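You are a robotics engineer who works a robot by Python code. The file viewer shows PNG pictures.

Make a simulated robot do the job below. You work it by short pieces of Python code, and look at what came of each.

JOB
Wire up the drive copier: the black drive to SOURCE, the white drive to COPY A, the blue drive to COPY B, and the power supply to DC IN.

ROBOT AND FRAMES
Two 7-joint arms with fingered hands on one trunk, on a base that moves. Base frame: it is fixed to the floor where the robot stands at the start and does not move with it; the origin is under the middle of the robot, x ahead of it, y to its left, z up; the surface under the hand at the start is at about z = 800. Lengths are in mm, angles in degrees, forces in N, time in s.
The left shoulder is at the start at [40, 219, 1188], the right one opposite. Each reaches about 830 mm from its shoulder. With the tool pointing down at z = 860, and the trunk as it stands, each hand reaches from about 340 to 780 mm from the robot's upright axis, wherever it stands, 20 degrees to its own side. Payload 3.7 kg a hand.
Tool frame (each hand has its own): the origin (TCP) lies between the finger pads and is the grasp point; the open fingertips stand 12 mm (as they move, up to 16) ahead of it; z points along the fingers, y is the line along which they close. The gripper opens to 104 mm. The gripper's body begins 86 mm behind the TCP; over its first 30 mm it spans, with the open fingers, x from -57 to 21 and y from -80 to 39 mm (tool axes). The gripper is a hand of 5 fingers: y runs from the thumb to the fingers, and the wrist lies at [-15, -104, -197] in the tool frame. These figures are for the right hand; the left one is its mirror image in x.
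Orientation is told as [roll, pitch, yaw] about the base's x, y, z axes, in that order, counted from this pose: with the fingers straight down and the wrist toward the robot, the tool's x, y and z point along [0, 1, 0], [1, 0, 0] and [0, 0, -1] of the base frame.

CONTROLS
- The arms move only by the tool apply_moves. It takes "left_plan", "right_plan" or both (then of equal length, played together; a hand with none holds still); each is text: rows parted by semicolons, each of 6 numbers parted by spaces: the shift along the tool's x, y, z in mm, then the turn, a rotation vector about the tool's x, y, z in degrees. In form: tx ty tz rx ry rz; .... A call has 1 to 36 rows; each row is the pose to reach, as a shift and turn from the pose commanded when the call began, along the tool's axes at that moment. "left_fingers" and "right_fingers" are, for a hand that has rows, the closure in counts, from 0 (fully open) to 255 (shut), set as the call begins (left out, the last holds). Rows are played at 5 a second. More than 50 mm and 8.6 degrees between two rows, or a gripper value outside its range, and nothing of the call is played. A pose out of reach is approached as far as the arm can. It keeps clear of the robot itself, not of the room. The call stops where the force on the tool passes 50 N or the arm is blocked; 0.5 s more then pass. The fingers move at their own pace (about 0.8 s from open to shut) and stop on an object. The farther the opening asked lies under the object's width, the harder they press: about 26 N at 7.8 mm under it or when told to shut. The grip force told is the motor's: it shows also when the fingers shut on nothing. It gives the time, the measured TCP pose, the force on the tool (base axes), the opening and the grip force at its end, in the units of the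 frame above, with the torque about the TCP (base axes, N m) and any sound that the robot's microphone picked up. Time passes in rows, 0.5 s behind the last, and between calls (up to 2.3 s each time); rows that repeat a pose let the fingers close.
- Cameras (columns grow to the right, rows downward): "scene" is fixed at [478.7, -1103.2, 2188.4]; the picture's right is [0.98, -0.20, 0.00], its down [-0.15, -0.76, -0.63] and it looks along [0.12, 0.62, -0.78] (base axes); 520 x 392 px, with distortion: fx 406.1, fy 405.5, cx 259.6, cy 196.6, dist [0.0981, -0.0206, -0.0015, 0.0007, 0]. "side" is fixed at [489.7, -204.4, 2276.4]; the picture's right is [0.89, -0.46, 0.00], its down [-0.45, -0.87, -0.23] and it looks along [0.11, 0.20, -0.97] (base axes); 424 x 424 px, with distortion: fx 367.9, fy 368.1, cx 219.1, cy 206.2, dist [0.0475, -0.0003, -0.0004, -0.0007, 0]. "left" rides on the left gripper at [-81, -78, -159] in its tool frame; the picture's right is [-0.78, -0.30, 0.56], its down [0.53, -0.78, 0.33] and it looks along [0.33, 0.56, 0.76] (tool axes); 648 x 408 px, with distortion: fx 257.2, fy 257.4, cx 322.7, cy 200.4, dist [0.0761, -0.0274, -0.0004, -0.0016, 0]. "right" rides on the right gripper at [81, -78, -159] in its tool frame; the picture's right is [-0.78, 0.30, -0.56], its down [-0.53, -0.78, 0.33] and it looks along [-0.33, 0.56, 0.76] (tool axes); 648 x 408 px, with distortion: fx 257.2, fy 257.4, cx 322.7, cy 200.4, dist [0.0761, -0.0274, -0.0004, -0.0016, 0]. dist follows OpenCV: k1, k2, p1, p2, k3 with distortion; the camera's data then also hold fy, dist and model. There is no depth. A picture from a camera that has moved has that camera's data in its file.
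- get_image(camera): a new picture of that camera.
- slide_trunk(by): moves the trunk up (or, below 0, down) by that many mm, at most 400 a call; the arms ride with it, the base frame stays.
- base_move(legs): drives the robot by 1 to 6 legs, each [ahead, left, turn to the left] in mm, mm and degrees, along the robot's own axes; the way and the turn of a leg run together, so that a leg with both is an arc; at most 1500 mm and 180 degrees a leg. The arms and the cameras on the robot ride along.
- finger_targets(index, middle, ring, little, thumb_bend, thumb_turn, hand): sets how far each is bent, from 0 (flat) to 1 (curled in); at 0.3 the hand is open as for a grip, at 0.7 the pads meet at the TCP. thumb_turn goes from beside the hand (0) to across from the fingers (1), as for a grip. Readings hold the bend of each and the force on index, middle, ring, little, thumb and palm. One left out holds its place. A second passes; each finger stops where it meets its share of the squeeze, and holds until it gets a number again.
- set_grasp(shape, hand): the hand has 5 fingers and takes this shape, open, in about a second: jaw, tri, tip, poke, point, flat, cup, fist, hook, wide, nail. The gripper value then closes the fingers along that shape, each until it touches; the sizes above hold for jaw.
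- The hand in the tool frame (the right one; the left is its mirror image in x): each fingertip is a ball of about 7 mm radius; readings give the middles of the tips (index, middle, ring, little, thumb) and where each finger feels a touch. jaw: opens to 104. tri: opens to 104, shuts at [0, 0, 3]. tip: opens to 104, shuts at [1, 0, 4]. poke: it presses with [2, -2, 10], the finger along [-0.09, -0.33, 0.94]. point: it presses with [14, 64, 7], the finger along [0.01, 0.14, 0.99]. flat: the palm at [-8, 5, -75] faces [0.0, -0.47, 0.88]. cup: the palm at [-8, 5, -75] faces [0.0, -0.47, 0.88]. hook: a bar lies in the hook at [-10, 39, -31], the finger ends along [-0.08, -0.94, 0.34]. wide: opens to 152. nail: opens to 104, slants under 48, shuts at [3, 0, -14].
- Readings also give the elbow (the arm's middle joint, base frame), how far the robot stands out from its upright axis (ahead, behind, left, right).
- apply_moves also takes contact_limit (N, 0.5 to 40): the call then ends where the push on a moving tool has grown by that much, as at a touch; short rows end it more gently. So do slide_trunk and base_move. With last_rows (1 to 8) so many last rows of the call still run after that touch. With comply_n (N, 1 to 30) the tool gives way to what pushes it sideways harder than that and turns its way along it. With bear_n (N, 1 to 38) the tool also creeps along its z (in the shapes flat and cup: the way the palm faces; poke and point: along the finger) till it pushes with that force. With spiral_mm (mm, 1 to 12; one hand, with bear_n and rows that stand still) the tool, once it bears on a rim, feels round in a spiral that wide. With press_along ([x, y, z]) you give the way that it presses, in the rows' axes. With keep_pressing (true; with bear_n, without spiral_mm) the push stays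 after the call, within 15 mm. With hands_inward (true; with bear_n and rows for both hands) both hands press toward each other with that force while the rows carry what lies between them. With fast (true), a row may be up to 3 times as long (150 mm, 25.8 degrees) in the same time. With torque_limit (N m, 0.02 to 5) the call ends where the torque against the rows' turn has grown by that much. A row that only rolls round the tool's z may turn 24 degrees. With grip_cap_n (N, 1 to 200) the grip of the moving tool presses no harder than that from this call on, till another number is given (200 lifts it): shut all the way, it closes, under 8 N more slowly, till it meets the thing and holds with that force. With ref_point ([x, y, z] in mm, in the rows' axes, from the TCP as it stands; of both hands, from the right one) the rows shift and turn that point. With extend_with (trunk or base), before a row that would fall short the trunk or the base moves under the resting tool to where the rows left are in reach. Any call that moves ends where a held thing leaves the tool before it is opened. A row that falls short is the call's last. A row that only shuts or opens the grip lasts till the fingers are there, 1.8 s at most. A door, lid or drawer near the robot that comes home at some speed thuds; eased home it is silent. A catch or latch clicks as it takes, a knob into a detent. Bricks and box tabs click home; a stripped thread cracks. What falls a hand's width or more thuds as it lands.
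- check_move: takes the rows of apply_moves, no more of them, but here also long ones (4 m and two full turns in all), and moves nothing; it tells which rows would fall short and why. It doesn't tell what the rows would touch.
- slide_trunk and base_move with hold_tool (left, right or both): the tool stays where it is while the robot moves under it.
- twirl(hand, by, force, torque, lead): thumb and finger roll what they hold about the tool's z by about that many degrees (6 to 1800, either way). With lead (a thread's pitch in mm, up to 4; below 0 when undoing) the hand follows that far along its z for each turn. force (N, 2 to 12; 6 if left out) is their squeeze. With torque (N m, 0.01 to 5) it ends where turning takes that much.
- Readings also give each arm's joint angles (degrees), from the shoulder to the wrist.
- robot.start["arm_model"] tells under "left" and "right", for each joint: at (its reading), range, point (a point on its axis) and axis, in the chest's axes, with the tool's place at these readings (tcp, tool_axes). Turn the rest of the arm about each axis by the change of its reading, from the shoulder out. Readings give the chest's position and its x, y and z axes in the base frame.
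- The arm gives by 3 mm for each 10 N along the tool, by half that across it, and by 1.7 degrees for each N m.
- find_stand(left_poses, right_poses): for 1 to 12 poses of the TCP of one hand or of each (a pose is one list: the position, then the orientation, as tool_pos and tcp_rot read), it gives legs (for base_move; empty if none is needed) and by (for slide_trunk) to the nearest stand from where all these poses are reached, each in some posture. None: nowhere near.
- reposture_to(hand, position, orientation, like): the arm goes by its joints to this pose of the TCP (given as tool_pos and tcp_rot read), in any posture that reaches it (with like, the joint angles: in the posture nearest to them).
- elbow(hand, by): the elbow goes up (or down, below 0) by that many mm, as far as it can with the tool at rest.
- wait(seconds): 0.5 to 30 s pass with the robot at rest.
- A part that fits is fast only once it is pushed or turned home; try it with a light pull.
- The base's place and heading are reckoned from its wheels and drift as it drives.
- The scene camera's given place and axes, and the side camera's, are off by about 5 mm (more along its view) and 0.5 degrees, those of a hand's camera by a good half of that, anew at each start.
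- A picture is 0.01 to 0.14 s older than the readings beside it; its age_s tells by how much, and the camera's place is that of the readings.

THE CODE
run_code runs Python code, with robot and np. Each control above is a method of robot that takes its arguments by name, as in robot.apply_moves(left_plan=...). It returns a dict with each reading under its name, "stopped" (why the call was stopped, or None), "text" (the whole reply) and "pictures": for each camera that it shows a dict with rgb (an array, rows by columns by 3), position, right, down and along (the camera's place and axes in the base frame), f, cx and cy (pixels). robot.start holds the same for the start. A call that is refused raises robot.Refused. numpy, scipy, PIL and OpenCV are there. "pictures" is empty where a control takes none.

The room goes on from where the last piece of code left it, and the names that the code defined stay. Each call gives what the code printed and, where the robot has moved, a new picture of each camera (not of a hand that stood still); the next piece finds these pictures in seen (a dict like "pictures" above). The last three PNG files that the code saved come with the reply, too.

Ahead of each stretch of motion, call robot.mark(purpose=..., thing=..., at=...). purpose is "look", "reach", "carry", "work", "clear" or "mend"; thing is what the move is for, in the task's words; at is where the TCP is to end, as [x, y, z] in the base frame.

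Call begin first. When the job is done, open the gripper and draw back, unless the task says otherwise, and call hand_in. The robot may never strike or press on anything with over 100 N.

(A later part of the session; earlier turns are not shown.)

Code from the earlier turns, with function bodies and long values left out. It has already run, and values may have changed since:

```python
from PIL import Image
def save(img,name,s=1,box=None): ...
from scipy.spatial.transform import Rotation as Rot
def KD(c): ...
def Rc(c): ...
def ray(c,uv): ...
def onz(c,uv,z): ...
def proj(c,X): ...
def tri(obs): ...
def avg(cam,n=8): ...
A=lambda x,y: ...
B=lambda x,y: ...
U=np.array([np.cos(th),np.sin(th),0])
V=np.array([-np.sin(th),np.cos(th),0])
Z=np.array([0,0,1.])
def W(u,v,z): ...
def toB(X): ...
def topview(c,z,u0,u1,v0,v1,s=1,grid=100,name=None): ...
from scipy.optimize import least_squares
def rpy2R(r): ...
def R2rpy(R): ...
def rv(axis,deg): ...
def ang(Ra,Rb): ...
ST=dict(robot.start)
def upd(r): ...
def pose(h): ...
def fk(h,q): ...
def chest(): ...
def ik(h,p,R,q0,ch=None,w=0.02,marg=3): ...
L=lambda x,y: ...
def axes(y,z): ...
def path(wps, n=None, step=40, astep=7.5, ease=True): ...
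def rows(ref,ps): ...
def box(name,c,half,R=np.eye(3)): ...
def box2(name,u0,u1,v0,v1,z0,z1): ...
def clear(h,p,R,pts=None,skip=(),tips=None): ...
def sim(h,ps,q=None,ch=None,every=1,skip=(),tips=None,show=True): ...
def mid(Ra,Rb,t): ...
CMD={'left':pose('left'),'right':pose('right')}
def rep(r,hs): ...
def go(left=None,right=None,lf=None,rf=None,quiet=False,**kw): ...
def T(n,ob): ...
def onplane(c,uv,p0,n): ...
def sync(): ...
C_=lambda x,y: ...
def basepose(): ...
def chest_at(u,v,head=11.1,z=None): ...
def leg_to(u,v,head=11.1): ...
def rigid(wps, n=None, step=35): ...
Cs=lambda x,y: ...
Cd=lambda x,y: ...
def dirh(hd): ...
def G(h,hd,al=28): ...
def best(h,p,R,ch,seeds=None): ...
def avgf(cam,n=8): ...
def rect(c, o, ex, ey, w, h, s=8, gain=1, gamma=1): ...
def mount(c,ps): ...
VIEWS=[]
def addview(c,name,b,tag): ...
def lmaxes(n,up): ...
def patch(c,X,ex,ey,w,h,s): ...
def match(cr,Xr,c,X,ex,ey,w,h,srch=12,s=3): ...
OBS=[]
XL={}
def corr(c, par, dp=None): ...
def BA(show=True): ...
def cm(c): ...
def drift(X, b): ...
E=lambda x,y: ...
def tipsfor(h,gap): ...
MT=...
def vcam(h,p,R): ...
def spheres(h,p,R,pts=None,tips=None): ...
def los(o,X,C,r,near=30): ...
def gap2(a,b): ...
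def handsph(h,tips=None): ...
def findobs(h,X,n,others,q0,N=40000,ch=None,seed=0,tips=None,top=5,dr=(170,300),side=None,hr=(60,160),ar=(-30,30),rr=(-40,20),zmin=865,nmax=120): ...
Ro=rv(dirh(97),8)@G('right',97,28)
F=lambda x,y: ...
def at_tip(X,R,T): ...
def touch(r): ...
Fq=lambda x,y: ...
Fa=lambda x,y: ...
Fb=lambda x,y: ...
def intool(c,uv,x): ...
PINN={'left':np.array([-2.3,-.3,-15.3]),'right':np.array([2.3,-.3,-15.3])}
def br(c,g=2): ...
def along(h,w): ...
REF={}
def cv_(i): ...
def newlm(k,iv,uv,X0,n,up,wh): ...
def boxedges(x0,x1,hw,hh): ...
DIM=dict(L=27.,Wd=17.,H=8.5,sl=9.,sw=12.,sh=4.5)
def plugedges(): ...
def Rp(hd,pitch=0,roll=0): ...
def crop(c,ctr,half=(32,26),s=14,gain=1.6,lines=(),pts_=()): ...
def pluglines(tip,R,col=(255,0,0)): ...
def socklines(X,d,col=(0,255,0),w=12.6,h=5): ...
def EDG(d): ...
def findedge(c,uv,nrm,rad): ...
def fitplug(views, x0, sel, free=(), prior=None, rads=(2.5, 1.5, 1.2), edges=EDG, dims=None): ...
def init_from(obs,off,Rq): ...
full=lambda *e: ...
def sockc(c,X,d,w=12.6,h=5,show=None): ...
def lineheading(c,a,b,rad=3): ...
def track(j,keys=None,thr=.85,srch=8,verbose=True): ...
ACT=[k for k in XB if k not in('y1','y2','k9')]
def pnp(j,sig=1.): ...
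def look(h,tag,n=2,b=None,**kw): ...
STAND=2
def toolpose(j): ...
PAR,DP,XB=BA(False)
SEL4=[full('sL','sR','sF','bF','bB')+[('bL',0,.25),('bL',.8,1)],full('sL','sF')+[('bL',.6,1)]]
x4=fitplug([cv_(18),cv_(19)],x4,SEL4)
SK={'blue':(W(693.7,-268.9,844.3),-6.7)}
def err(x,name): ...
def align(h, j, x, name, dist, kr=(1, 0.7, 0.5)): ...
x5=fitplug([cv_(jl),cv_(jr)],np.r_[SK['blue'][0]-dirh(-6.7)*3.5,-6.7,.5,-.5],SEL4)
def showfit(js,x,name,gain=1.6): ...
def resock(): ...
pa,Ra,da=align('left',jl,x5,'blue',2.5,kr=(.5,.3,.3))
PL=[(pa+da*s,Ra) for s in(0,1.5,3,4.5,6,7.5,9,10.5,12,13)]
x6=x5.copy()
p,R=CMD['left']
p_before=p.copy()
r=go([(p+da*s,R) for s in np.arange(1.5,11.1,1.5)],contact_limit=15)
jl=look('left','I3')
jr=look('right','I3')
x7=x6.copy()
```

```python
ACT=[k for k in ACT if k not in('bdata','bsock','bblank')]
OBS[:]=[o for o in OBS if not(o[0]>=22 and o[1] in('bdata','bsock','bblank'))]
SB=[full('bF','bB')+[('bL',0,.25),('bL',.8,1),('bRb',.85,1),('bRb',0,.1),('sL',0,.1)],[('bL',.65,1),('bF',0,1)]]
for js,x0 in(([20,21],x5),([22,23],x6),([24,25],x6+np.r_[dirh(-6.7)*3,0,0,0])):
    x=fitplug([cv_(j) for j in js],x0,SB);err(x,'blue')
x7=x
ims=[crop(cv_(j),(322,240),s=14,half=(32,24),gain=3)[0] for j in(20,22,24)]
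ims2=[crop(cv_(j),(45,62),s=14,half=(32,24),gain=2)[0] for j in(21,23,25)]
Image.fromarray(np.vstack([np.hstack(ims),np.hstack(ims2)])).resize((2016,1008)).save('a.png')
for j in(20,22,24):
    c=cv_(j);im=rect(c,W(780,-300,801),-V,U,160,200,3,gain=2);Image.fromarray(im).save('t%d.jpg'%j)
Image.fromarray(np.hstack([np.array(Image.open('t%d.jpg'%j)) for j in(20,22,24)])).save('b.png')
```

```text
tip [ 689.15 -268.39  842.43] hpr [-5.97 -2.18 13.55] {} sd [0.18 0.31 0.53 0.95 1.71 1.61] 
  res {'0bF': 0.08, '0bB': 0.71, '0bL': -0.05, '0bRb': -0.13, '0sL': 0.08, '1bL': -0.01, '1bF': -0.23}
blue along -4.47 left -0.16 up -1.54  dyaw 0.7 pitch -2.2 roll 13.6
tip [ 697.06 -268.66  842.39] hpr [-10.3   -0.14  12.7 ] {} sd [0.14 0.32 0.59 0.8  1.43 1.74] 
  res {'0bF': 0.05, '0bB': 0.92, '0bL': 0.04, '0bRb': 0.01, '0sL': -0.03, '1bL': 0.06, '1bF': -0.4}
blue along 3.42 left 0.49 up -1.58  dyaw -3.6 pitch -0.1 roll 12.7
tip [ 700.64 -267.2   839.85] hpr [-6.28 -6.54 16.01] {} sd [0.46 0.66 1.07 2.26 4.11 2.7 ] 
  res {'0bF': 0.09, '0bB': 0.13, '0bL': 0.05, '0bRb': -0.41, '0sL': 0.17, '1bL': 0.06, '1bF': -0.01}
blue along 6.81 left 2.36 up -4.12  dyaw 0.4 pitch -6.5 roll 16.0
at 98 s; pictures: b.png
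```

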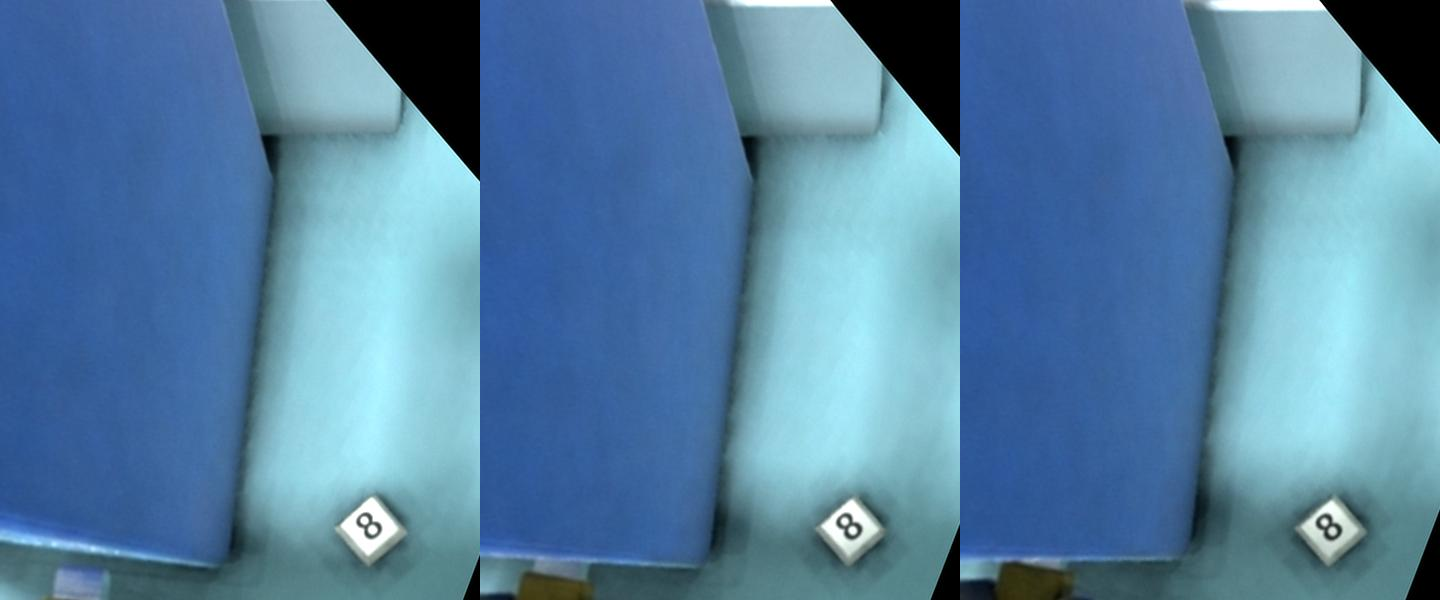

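View /workdir/runs/start0/a.png

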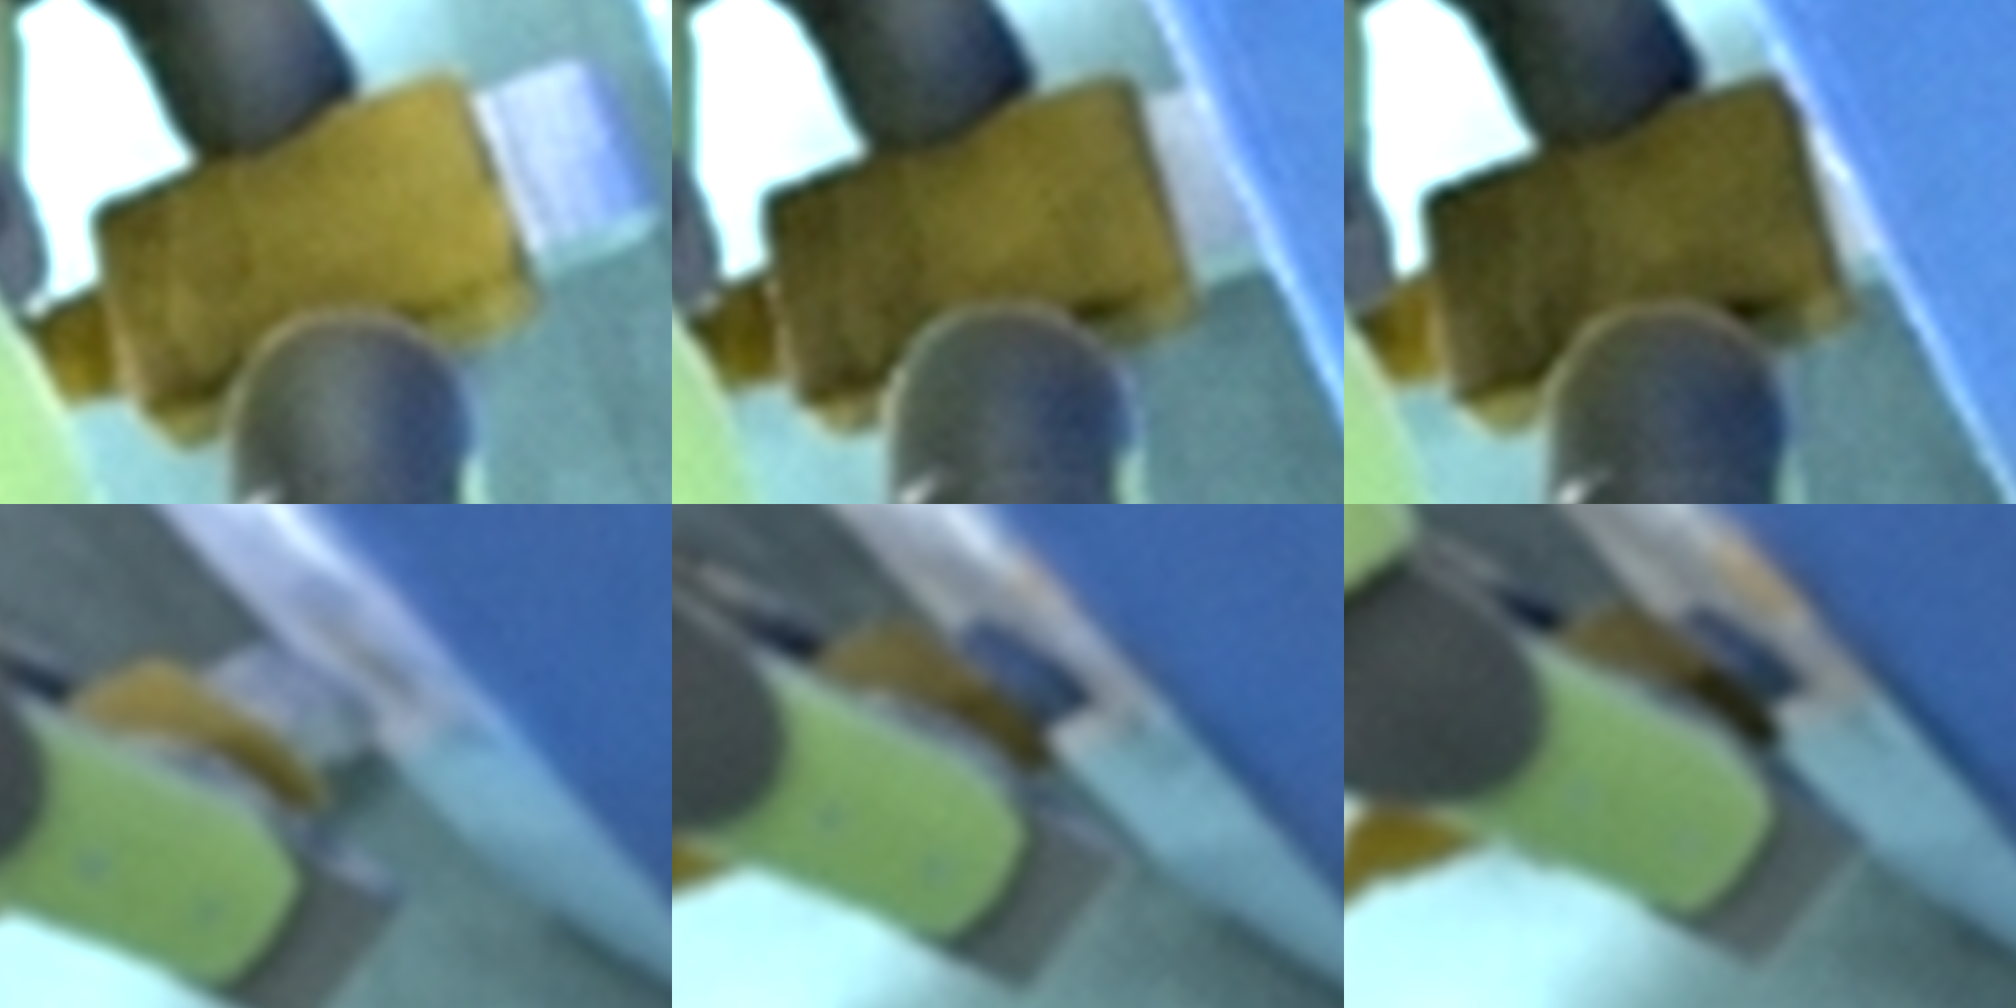

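```python
p,R=CMD['left'];p_before=pose('left')[0];lf_=np.cross(Z,da);R2=rv(Z,1.5)@R
PL=[(p-lf_*1.0-da*2,R2)]+[(p-lf_*1.0+da*s,R2) for s in np.arange(0,13.6,1.5)]
r=go(PL,contact_limit=10);print('advance',(pose('left')[0]-p_before)@da,r['left_fingertips'],touch(r))
jl=look('left','I4');jr=look('right','I4')
def pair(jl,jr,cl=(322,240),cr=(45,62),g=(3,2)):
    Image.fromarray(np.hstack([crop(cv_(jl),cl,s=14,half=(32,24),gain=g[0])[0],crop(cv_(jr),cr,s=14,half=(32,24),gain=g[1])[0]])).save('a.png')
pair(jl,jr,cr=(52,58))
Image.fromarray(np.hstack([rect(cv_(j),W(780,-300,801),-V,U,160,200,3,gain=2) for j in(24,jl)])).save('b.png')
```

```text
t 100.8 stopped: stopped in row 11 (left hand): the force on the tool changed by as much as was asked; the commanded pose now lies on the row's line, as far along as the tool got
  left uvz [ 685.3 -257.2  834.1] {'tcp_rot': [-20.0, -1.1, 97.0], 'contact_force': [-5.8, -1.5, 0.7], 'torque': [0.03, -0.05, 0.01], 'finger_gap': 8.9, 'finger_force': 26.7, 'finger forces': [25.5, 0.0, 0.0, 0.1, 26.4, 0.0], 'joint angles': [36.5, 26.4, -44.1, 93.0, -0.1, -108.1, 121.9]}
   ["left joints allow a turn about the tool's z of: [130.0, -20.0]", 'heard: snap', "stopped in row 11 (left hand): the force on the tool changed by as much as was asked; the commanded pose now lies on the row's line, as far along as the tool got"]
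advance 8.85743937897911 [[-2.7, 11.0, -13.0], [8.8, -2.2, -59.5], [25.0, -4.3, -66.4], [37.4, -5.3, -70.2], [-1.9, -14.9, -15.1]] ['left_touch: [[-1.7, 7.5, -10.6], -, -, -, [0.2, -9.3, -11.0]]']
26 I4 left ['k8 0.95']
  pnp 26 [ 1.38  0.15 -0.02  0.01 -0.06 -0.  ] {'k8': 0.03}
27 I4 right ['bk1 1.00', 'bk2 0.99', 'k1 0.95', 'k2 0.99', 'k5 0.97', 'k8 0.96', 'kp0 1.00']
  pnp 27 [ 1.9   0.12 -0.26 -0.01  0.   -0.05] {'bk1': 0.27, 'bk2': 0.44, 'k1': 0.11, 'k2': 0.1, 'k5': 0.23, 'k8': 0.15, 'kp0': 0.11}
at 101 s; pictures: scene, left, side, a.png, b.png
```

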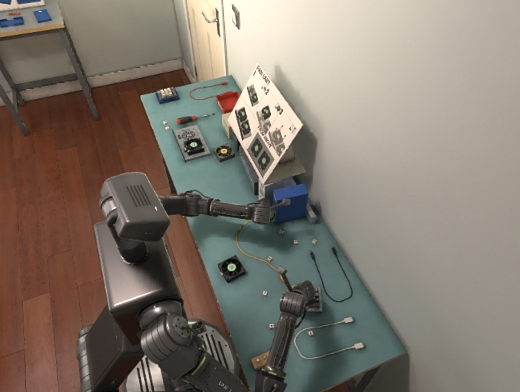

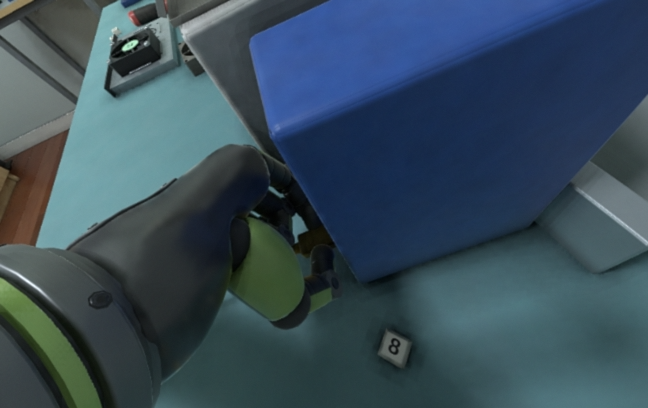

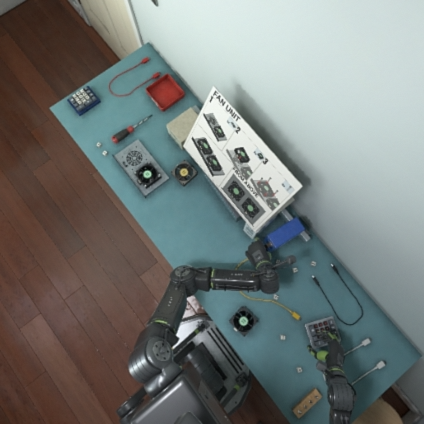

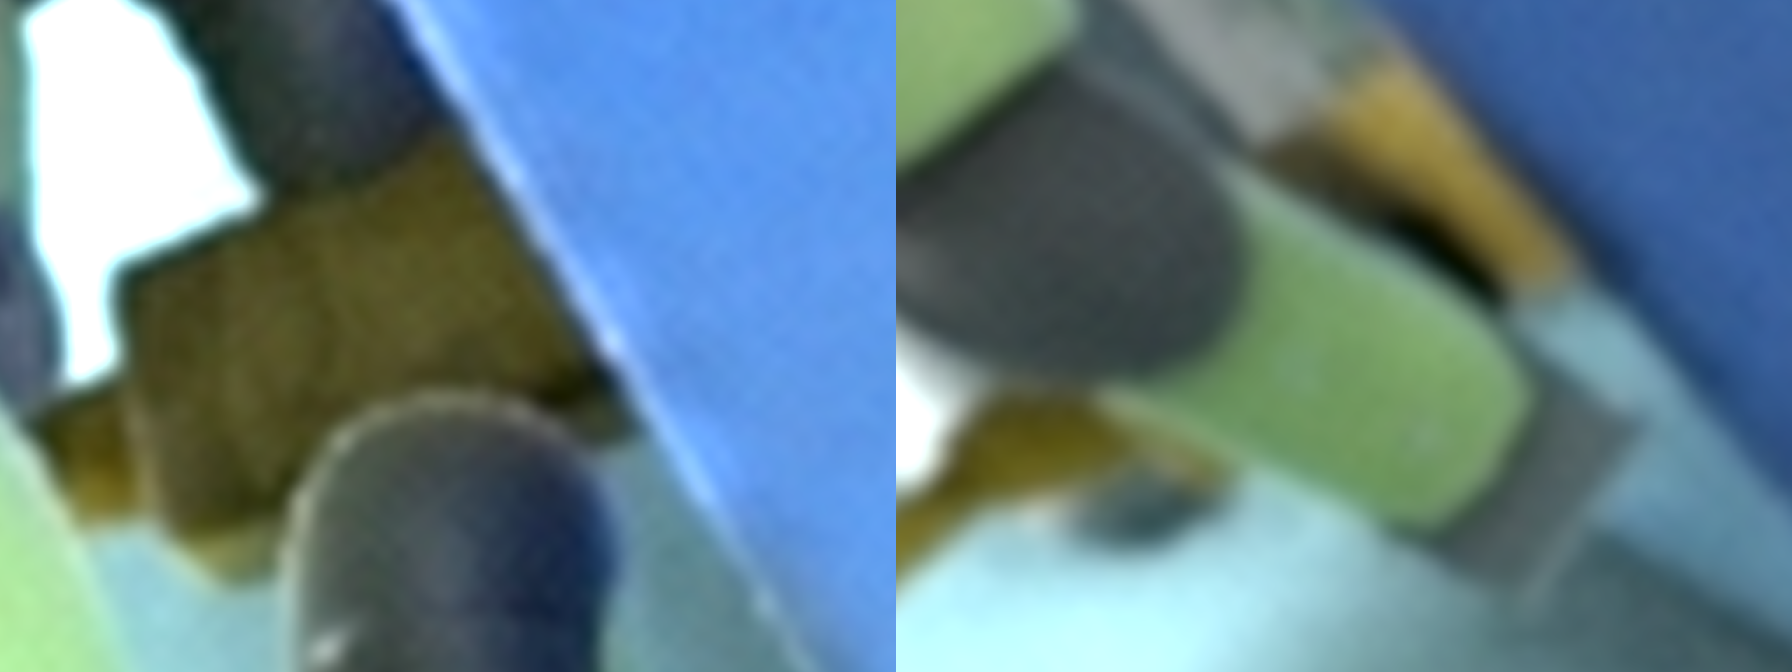

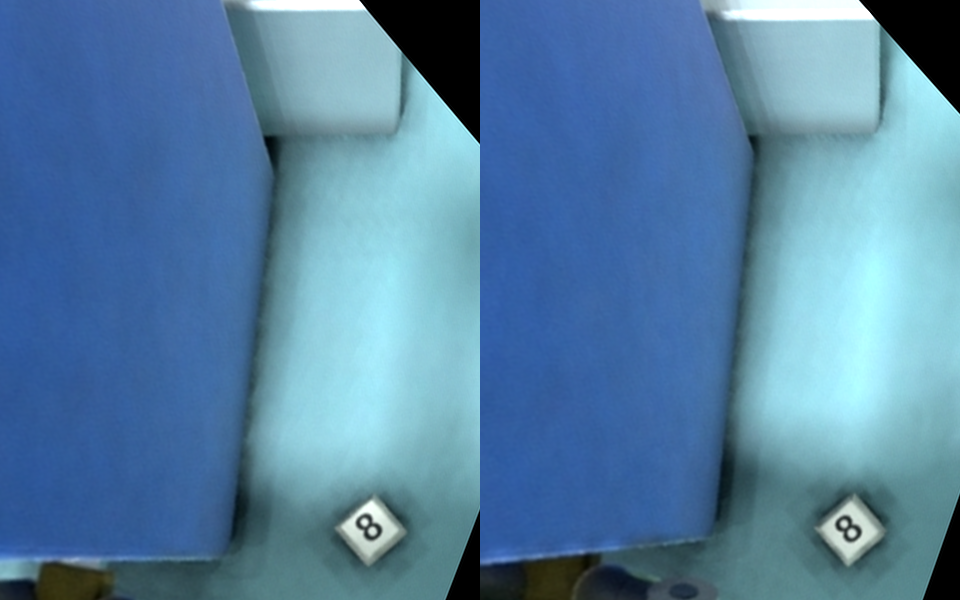

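```python
cL=cv_(16);cR=cv_(17);Fb2=lambda x,y:np.array([110+(x+.5)/10-.5,95+(y+.5)/10-.5])
cl_pts={(1,-1,1):(612,345),(1,-1,0):(490,312),(-1,-1,0):(185,188),(1,1,0):(425,550)}
def hcorner(q,k): return cL['position']+Rc(cL).T@np.array([q[0]*k[0],q[1]*k[1]+q[4],q[3] if k[2] else -q[2]])
s=least_squares(lambda q:np.r_[np.ravel([proj(cR,hcorner(q,k))-Fb2(*v) for k,v in cl_pts.items()]),.05*(q[3:]-0)],[15,12,20,0,0]);print(s.x,s.fun)
HQ=s.x
# the loose yellow plug
c=cv_(27);yc=onz(c,(236,219),809.5);print(toB(yc))
x8=fitplug([c],np.r_[yc+dirh(-80)*23-Z*4.5,-80,0,0],[full('sL','sR','sF','bL','bF','bB','bR')],prior=(np.r_[yc+dirh(-80)*23-Z*4.7,-80,0,0],[20,20,.2,15,.1,.1]),rads=(4,2.5,1.5))
showfit([27],x8,None,gain=1.2)
SS={k:avgf(k,2) for k in('side','scene')}
Image.fromarray(np.vstack([topview(SS['side'],802,350,900,-950,150,1.3),topview(SS['scene'],802,350,900,-950,150,1.3)])).save('b.png')
```

```text
[11.   9.8 30.7 -9.6 -2.6] [-0.   0.2  0.8 -0.  -0.   0.1 -0.7 -0.3 -0.5 -0.1]
[ 623.6 -541.6  809.5]
tip [ 629.53 -564.88  804.82] hpr [-77.22  -0.     0.01] {} sd [0.17 0.16 0.2  0.43 0.1  0.1 ] 
  res {'0sL': 0.09, '0sR': -0.03, '0sF': -0.12, '0bL': 0.12, '0bF': 0.13, '0bB': -0.01, '0bR': -0.1}
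at 101 s; pictures: a.png, b.png
```

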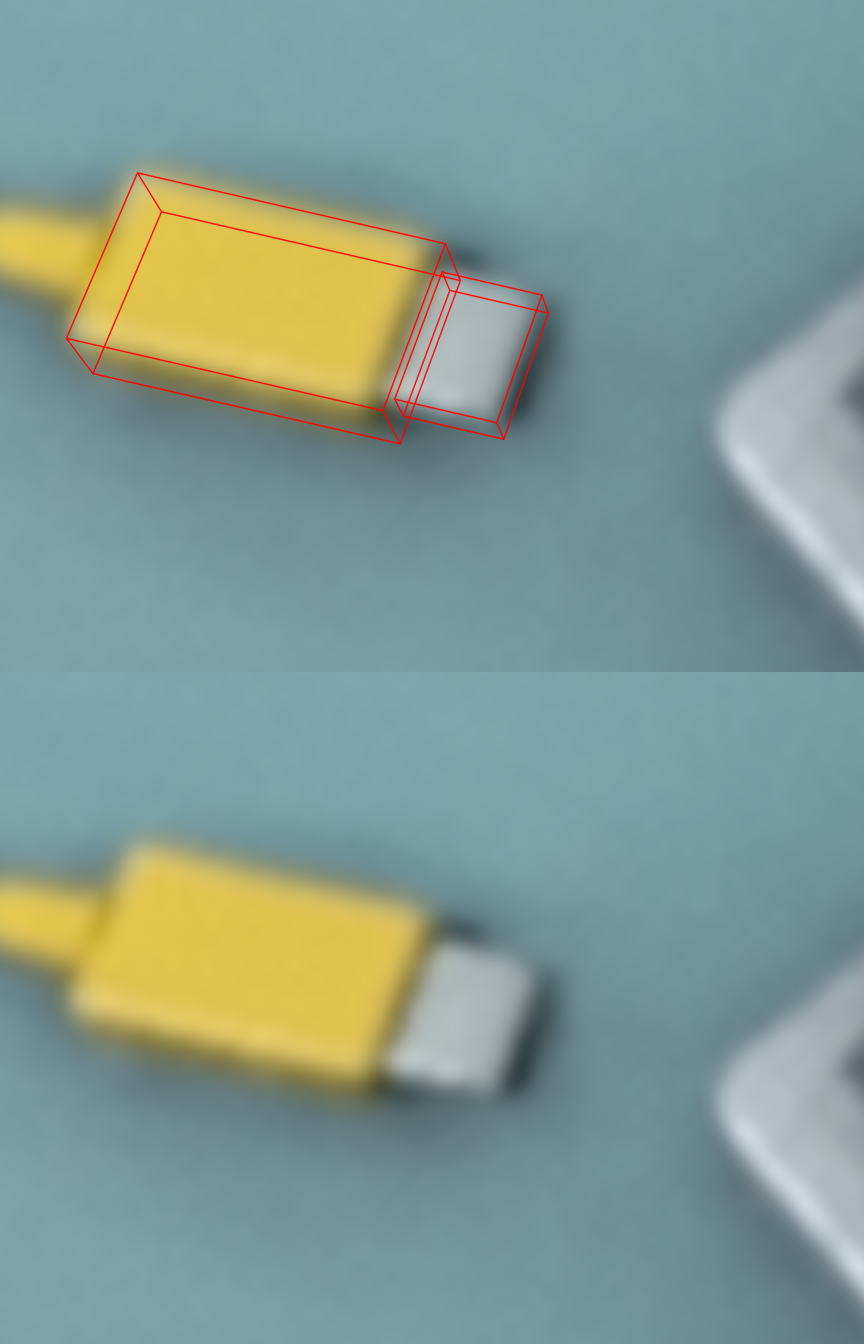

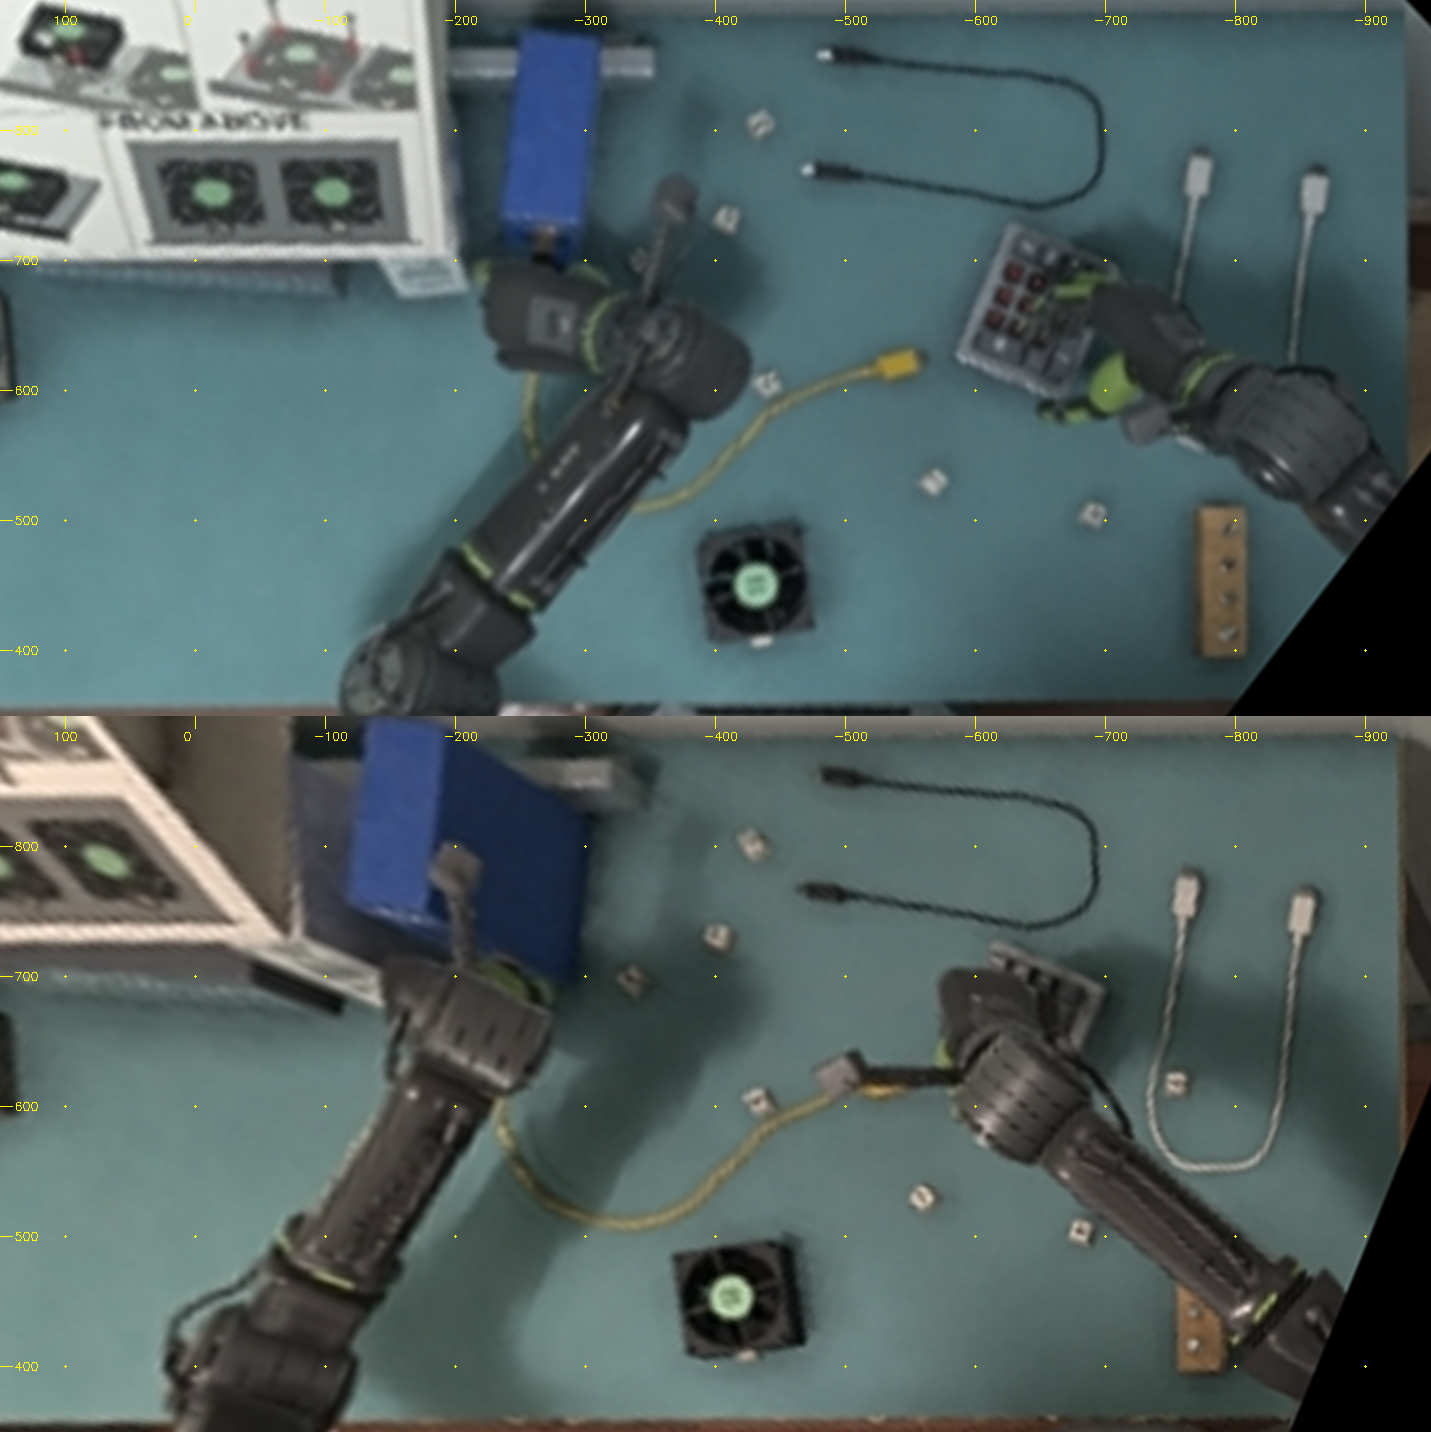

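```python
a=onz(cv_(12),L(248,277),970.5);b=onz(cv_(10),(240,118),970.5);c_=onz(cv_(10),(640,139),970.5);print(toB(a),toB(b),toB(c_))
e1=(b-a)/np.linalg.norm(b-a);nb=np.cross(e1,Z);nB=nb*np.cos(np.radians(30))-Z*np.sin(np.radians(30));BP=(a,nB)
def housing(h): t,M=MT[h];return np.array([t+M.T@np.array([11.5*i,10.5*j-1.5,k]) for i in(-1,1) for j in(-1,1) for k in(-31,-2)])
pt,Rt_=toolpose(18);TIP0=Rt_.T@(x4[:3]-pt);print('tip in tool',TIP0,'pinch->tip in plug axes',Rp(*x4[3:6]).T@Rt_@(TIP0-PINN['left']))
def tipt(h,al,back):
    R=G(h,0,al);return PINN[h]+R.T@(U*(24.5+back)+V*(-.5 if h=='left' else .5)-Z*3)
for name in('cpb','cpa','src','dcin','white'):
    X,hd=SK[name];o=[]
    for h in('left','right'):
        for al,back in((21,0),(24,4)):
            R=G(h,hd,al);p=X+dirh(hd)*9-R@tipt(h,al,back);o.append((h[0],al,round(float((-(housing(h)@R.T+p-a)@nB).min()),1)))
    print(name,o)
def rk(X): return drift(X,STAND)
def grasp_pose(h,x,al=24,back=4,zc=808.7):
    ctr=x[:3]-dirh(x[3])*(DIM['sl']+DIM['L']/2);R=G(h,x[3]-PAR['b'][STAND][2],al)
    q=rk(ctr-dirh(x[3])*(back+1));q[2]=zc;return q-R@PINN[h],R
def tipsnail(h,gap):
    t=tipsfor(h,gap);t[0,2]=t[4,2]=-15;return t
pg,Rg=grasp_pose('left',x8);print(toB(pg))
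q,e,pts=ik('left',pg,Rg,np.array([40,19,-61,90,6,-74,96.]));sl_=spheres('left',pg,Rg,pts,tipsnail('left',32));print(q,e,clear('left',pg,Rg,pts,('bench',),tipsnail('left',32)))
for P_ in(CMD['right'][0],W(607,-680,910),W(607,-720,930)):
    q2,e,pts2=ik('right',P_,Ro,np.array(ST['right_joint angles']));print(toB(P_),gap2(sl_,spheres('right',P_,Ro,pts2)))
```

```text
[ 677.6 -206.2  970.5] [675.3 211.4 970.5] [673.6 -42.4 970.5]
tip in tool [-23.6  -0.2  -1.3] pinch->tip in plug axes [24.7  0.7 -5.9]
cpb [('l', 21, 9.3), ('l', 24, 21.2), ('r', 21, 0.8), ('r', 24, 12.7)]
cpa [('l', 21, 5.5), ('l', 24, 17.5), ('r', 21, -2.9), ('r', 24, 9.0)]
src [('l', 21, 2.9), ('l', 24, 14.9), ('r', 21, -5.5), ('r', 24, 6.4)]
dcin [('l', 21, -0.3), ('l', 24, 11.6), ('r', 21, -8.7), ('r', 24, 3.2)]
white [('l', 21, -1.5), ('l', 24, 10.5), ('r', 21, 6.9), ('r', 24, 18.8)]
[ 622.1 -530.8  793.8]
[ 35.9  22.8 -66.1 101.9   7.7 -69.   91.3] 0.001929634510555022 ('keypad', np.float64(52.0), 28)
[ 607. -625.  890.] 69.11806345053196
[ 607. -680.  910.] 114.04277776314385
[ 607. -720.  930.] 144.81769491091856
at 101 s; pictures: none, as the robot has not moved
```

```python
def simgap(h,ps,other,tips=None,every=2,skip=('bench',)):
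    q=np.array(ST[h+'_joint angles'],float);o=[]
    for i,(p,R) in enumerate(ps):
        q,e,pts=ik(h,p,R,q)
        if other is not None: g=round(gap2(spheres(h,p,R,pts,tips),other(i) if callable(other) else other))
        else: g=None
        if i%every==0 or i==len(ps)-1 or e>1: print(h[0],i,toB(p).round(),q.round(),'err%.0f'%e,clear(h,p,R,pts,skip,tips),'other',g)
    return q
def cursph(h):
    p,R=pose(h);q,e,pts=ik(h,p,R,np.array(ST[h+'_joint angles'],float));return spheres(h,p,R,pts)
p,R=CMD['left'];p=p-da*1.5
wl=[(p,R),(p-da*22-lf_*1+Z*6,R),(W(630,-300,885),mid(R,Rg,.2)),(W(610,-450,875),mid(R,Rg,.8)),(pg+Z*30,Rg),(pg+Z*9,Rg)]
PL=path(wl,step=32,astep=7)
simgap('left',PL,cursph('right'),tipsnail('left',30),3)
robot.mark(purpose='clear',thing='yellow data cable, plug in the blue drive',at=list(map(float,wl[2][0])))
r=go([(p-lf_*1,R)],lf=198,quiet=True);print(r['stopped'],r['left_fingertips'],r['left_finger forces'])
robot.mark(purpose='reach',thing='yellow data cable, second plug',at=list(map(float,pg)))
r=go(PL)
jl=look('left','P2');jr=look('right','P2')
showfit([jl,jr],x8,None)
save(VIEWS[jr]['rgb'],'b.png',8,(0,0,200,130))
```

```text
l 0 [ 665. -255.  838.] [  34.   28.  -44.   98.    0. -110.  122.] err0 ('white', np.float64(18.4), 13) other 217
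l 3 [ 628. -309.  885.] [  46.   39.  -62.  116.   17. -111.  129.] err0 ('blue', np.float64(47.4), 13) other 191
l 6 [ 618. -374.  882.] [  47.   38.  -67.  120.   16. -101.  120.] err0 ('blue', np.float64(70.4), 13) other 145
l 9 [ 611. -442.  876.] [ 48.  36. -71. 120.  16. -89. 110.] err0 ('fan', np.float64(90.0), 26) other 98
l 12 [ 621. -525.  838.] [ 49.  26. -76. 108.  15. -76. 103.] err0 ('keypad', np.float64(58.8), 28) other 55
l 14 [ 622. -531.  803.] [ 47.  26. -78. 103.  12. -68. 102.] err0 ('keypad', np.float64(52.2), 28) other 71
None [[-3.1, 15.8, -12.8], [9.0, -1.2, -58.1], [25.7, -5.0, -64.5], [36.9, -6.1, -69.5], [-2.3, -20.9, -14.5]] [3.3, 0.0, 0.0, 0.0, 0.0, 0.1]
t 105.8 stopped: None
  left uvz [ 623.  -530.5  803. ] {'tcp_rot': [-24.5, -0.6, 24.0], 'contact_force': [-0.2, 1.1, 0.0], 'torque': [0.01, 0.01, -0.02], 'finger_gap': 24.5, 'finger_force': 0.0, 'finger forces': [0.0, 0.0, 0.0, 0.1, 0.1, 0.1], 'joint angles': [34.6, 22.8, -63.8, 104.3, 7.0, -70.4, 89.7]}
   ["left joints allow a turn about the tool's z of: [360.0, -110.0]"]
28 P2 left ['bk1 0.93', 'bk2 0.97', 'k1 0.97', 'k5 0.96', 'k8 0.96', 'kp0 0.97', 'kpnum 0.76-']
  pnp 28 [-0.37  0.4  -1.04 -0.02  0.03 -0.05] {'bk1': 0.31, 'bk2': 0.24, 'k1': 0.08, 'k5': 0.09, 'k8': 0.07, 'kp0': 0.11}
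29 P2 right ['bk1 1.00', 'bk2 1.00', 'k1 0.98', 'k2 0.99', 'k5 0.97', 'k8 0.91', 'kp0 1.00']
  pnp 29 [ 0.31  1.34 -0.96 -0.05  0.02  0.03] {'bk1': 0.27, 'bk2': 0.35, 'k1': 0.05, 'k2': 0.08, 'k5': 0.17, 'k8': 0.26, 'kp0': 0.12}
at 106 s; pictures: scene, left, side, a.png, b.png
```

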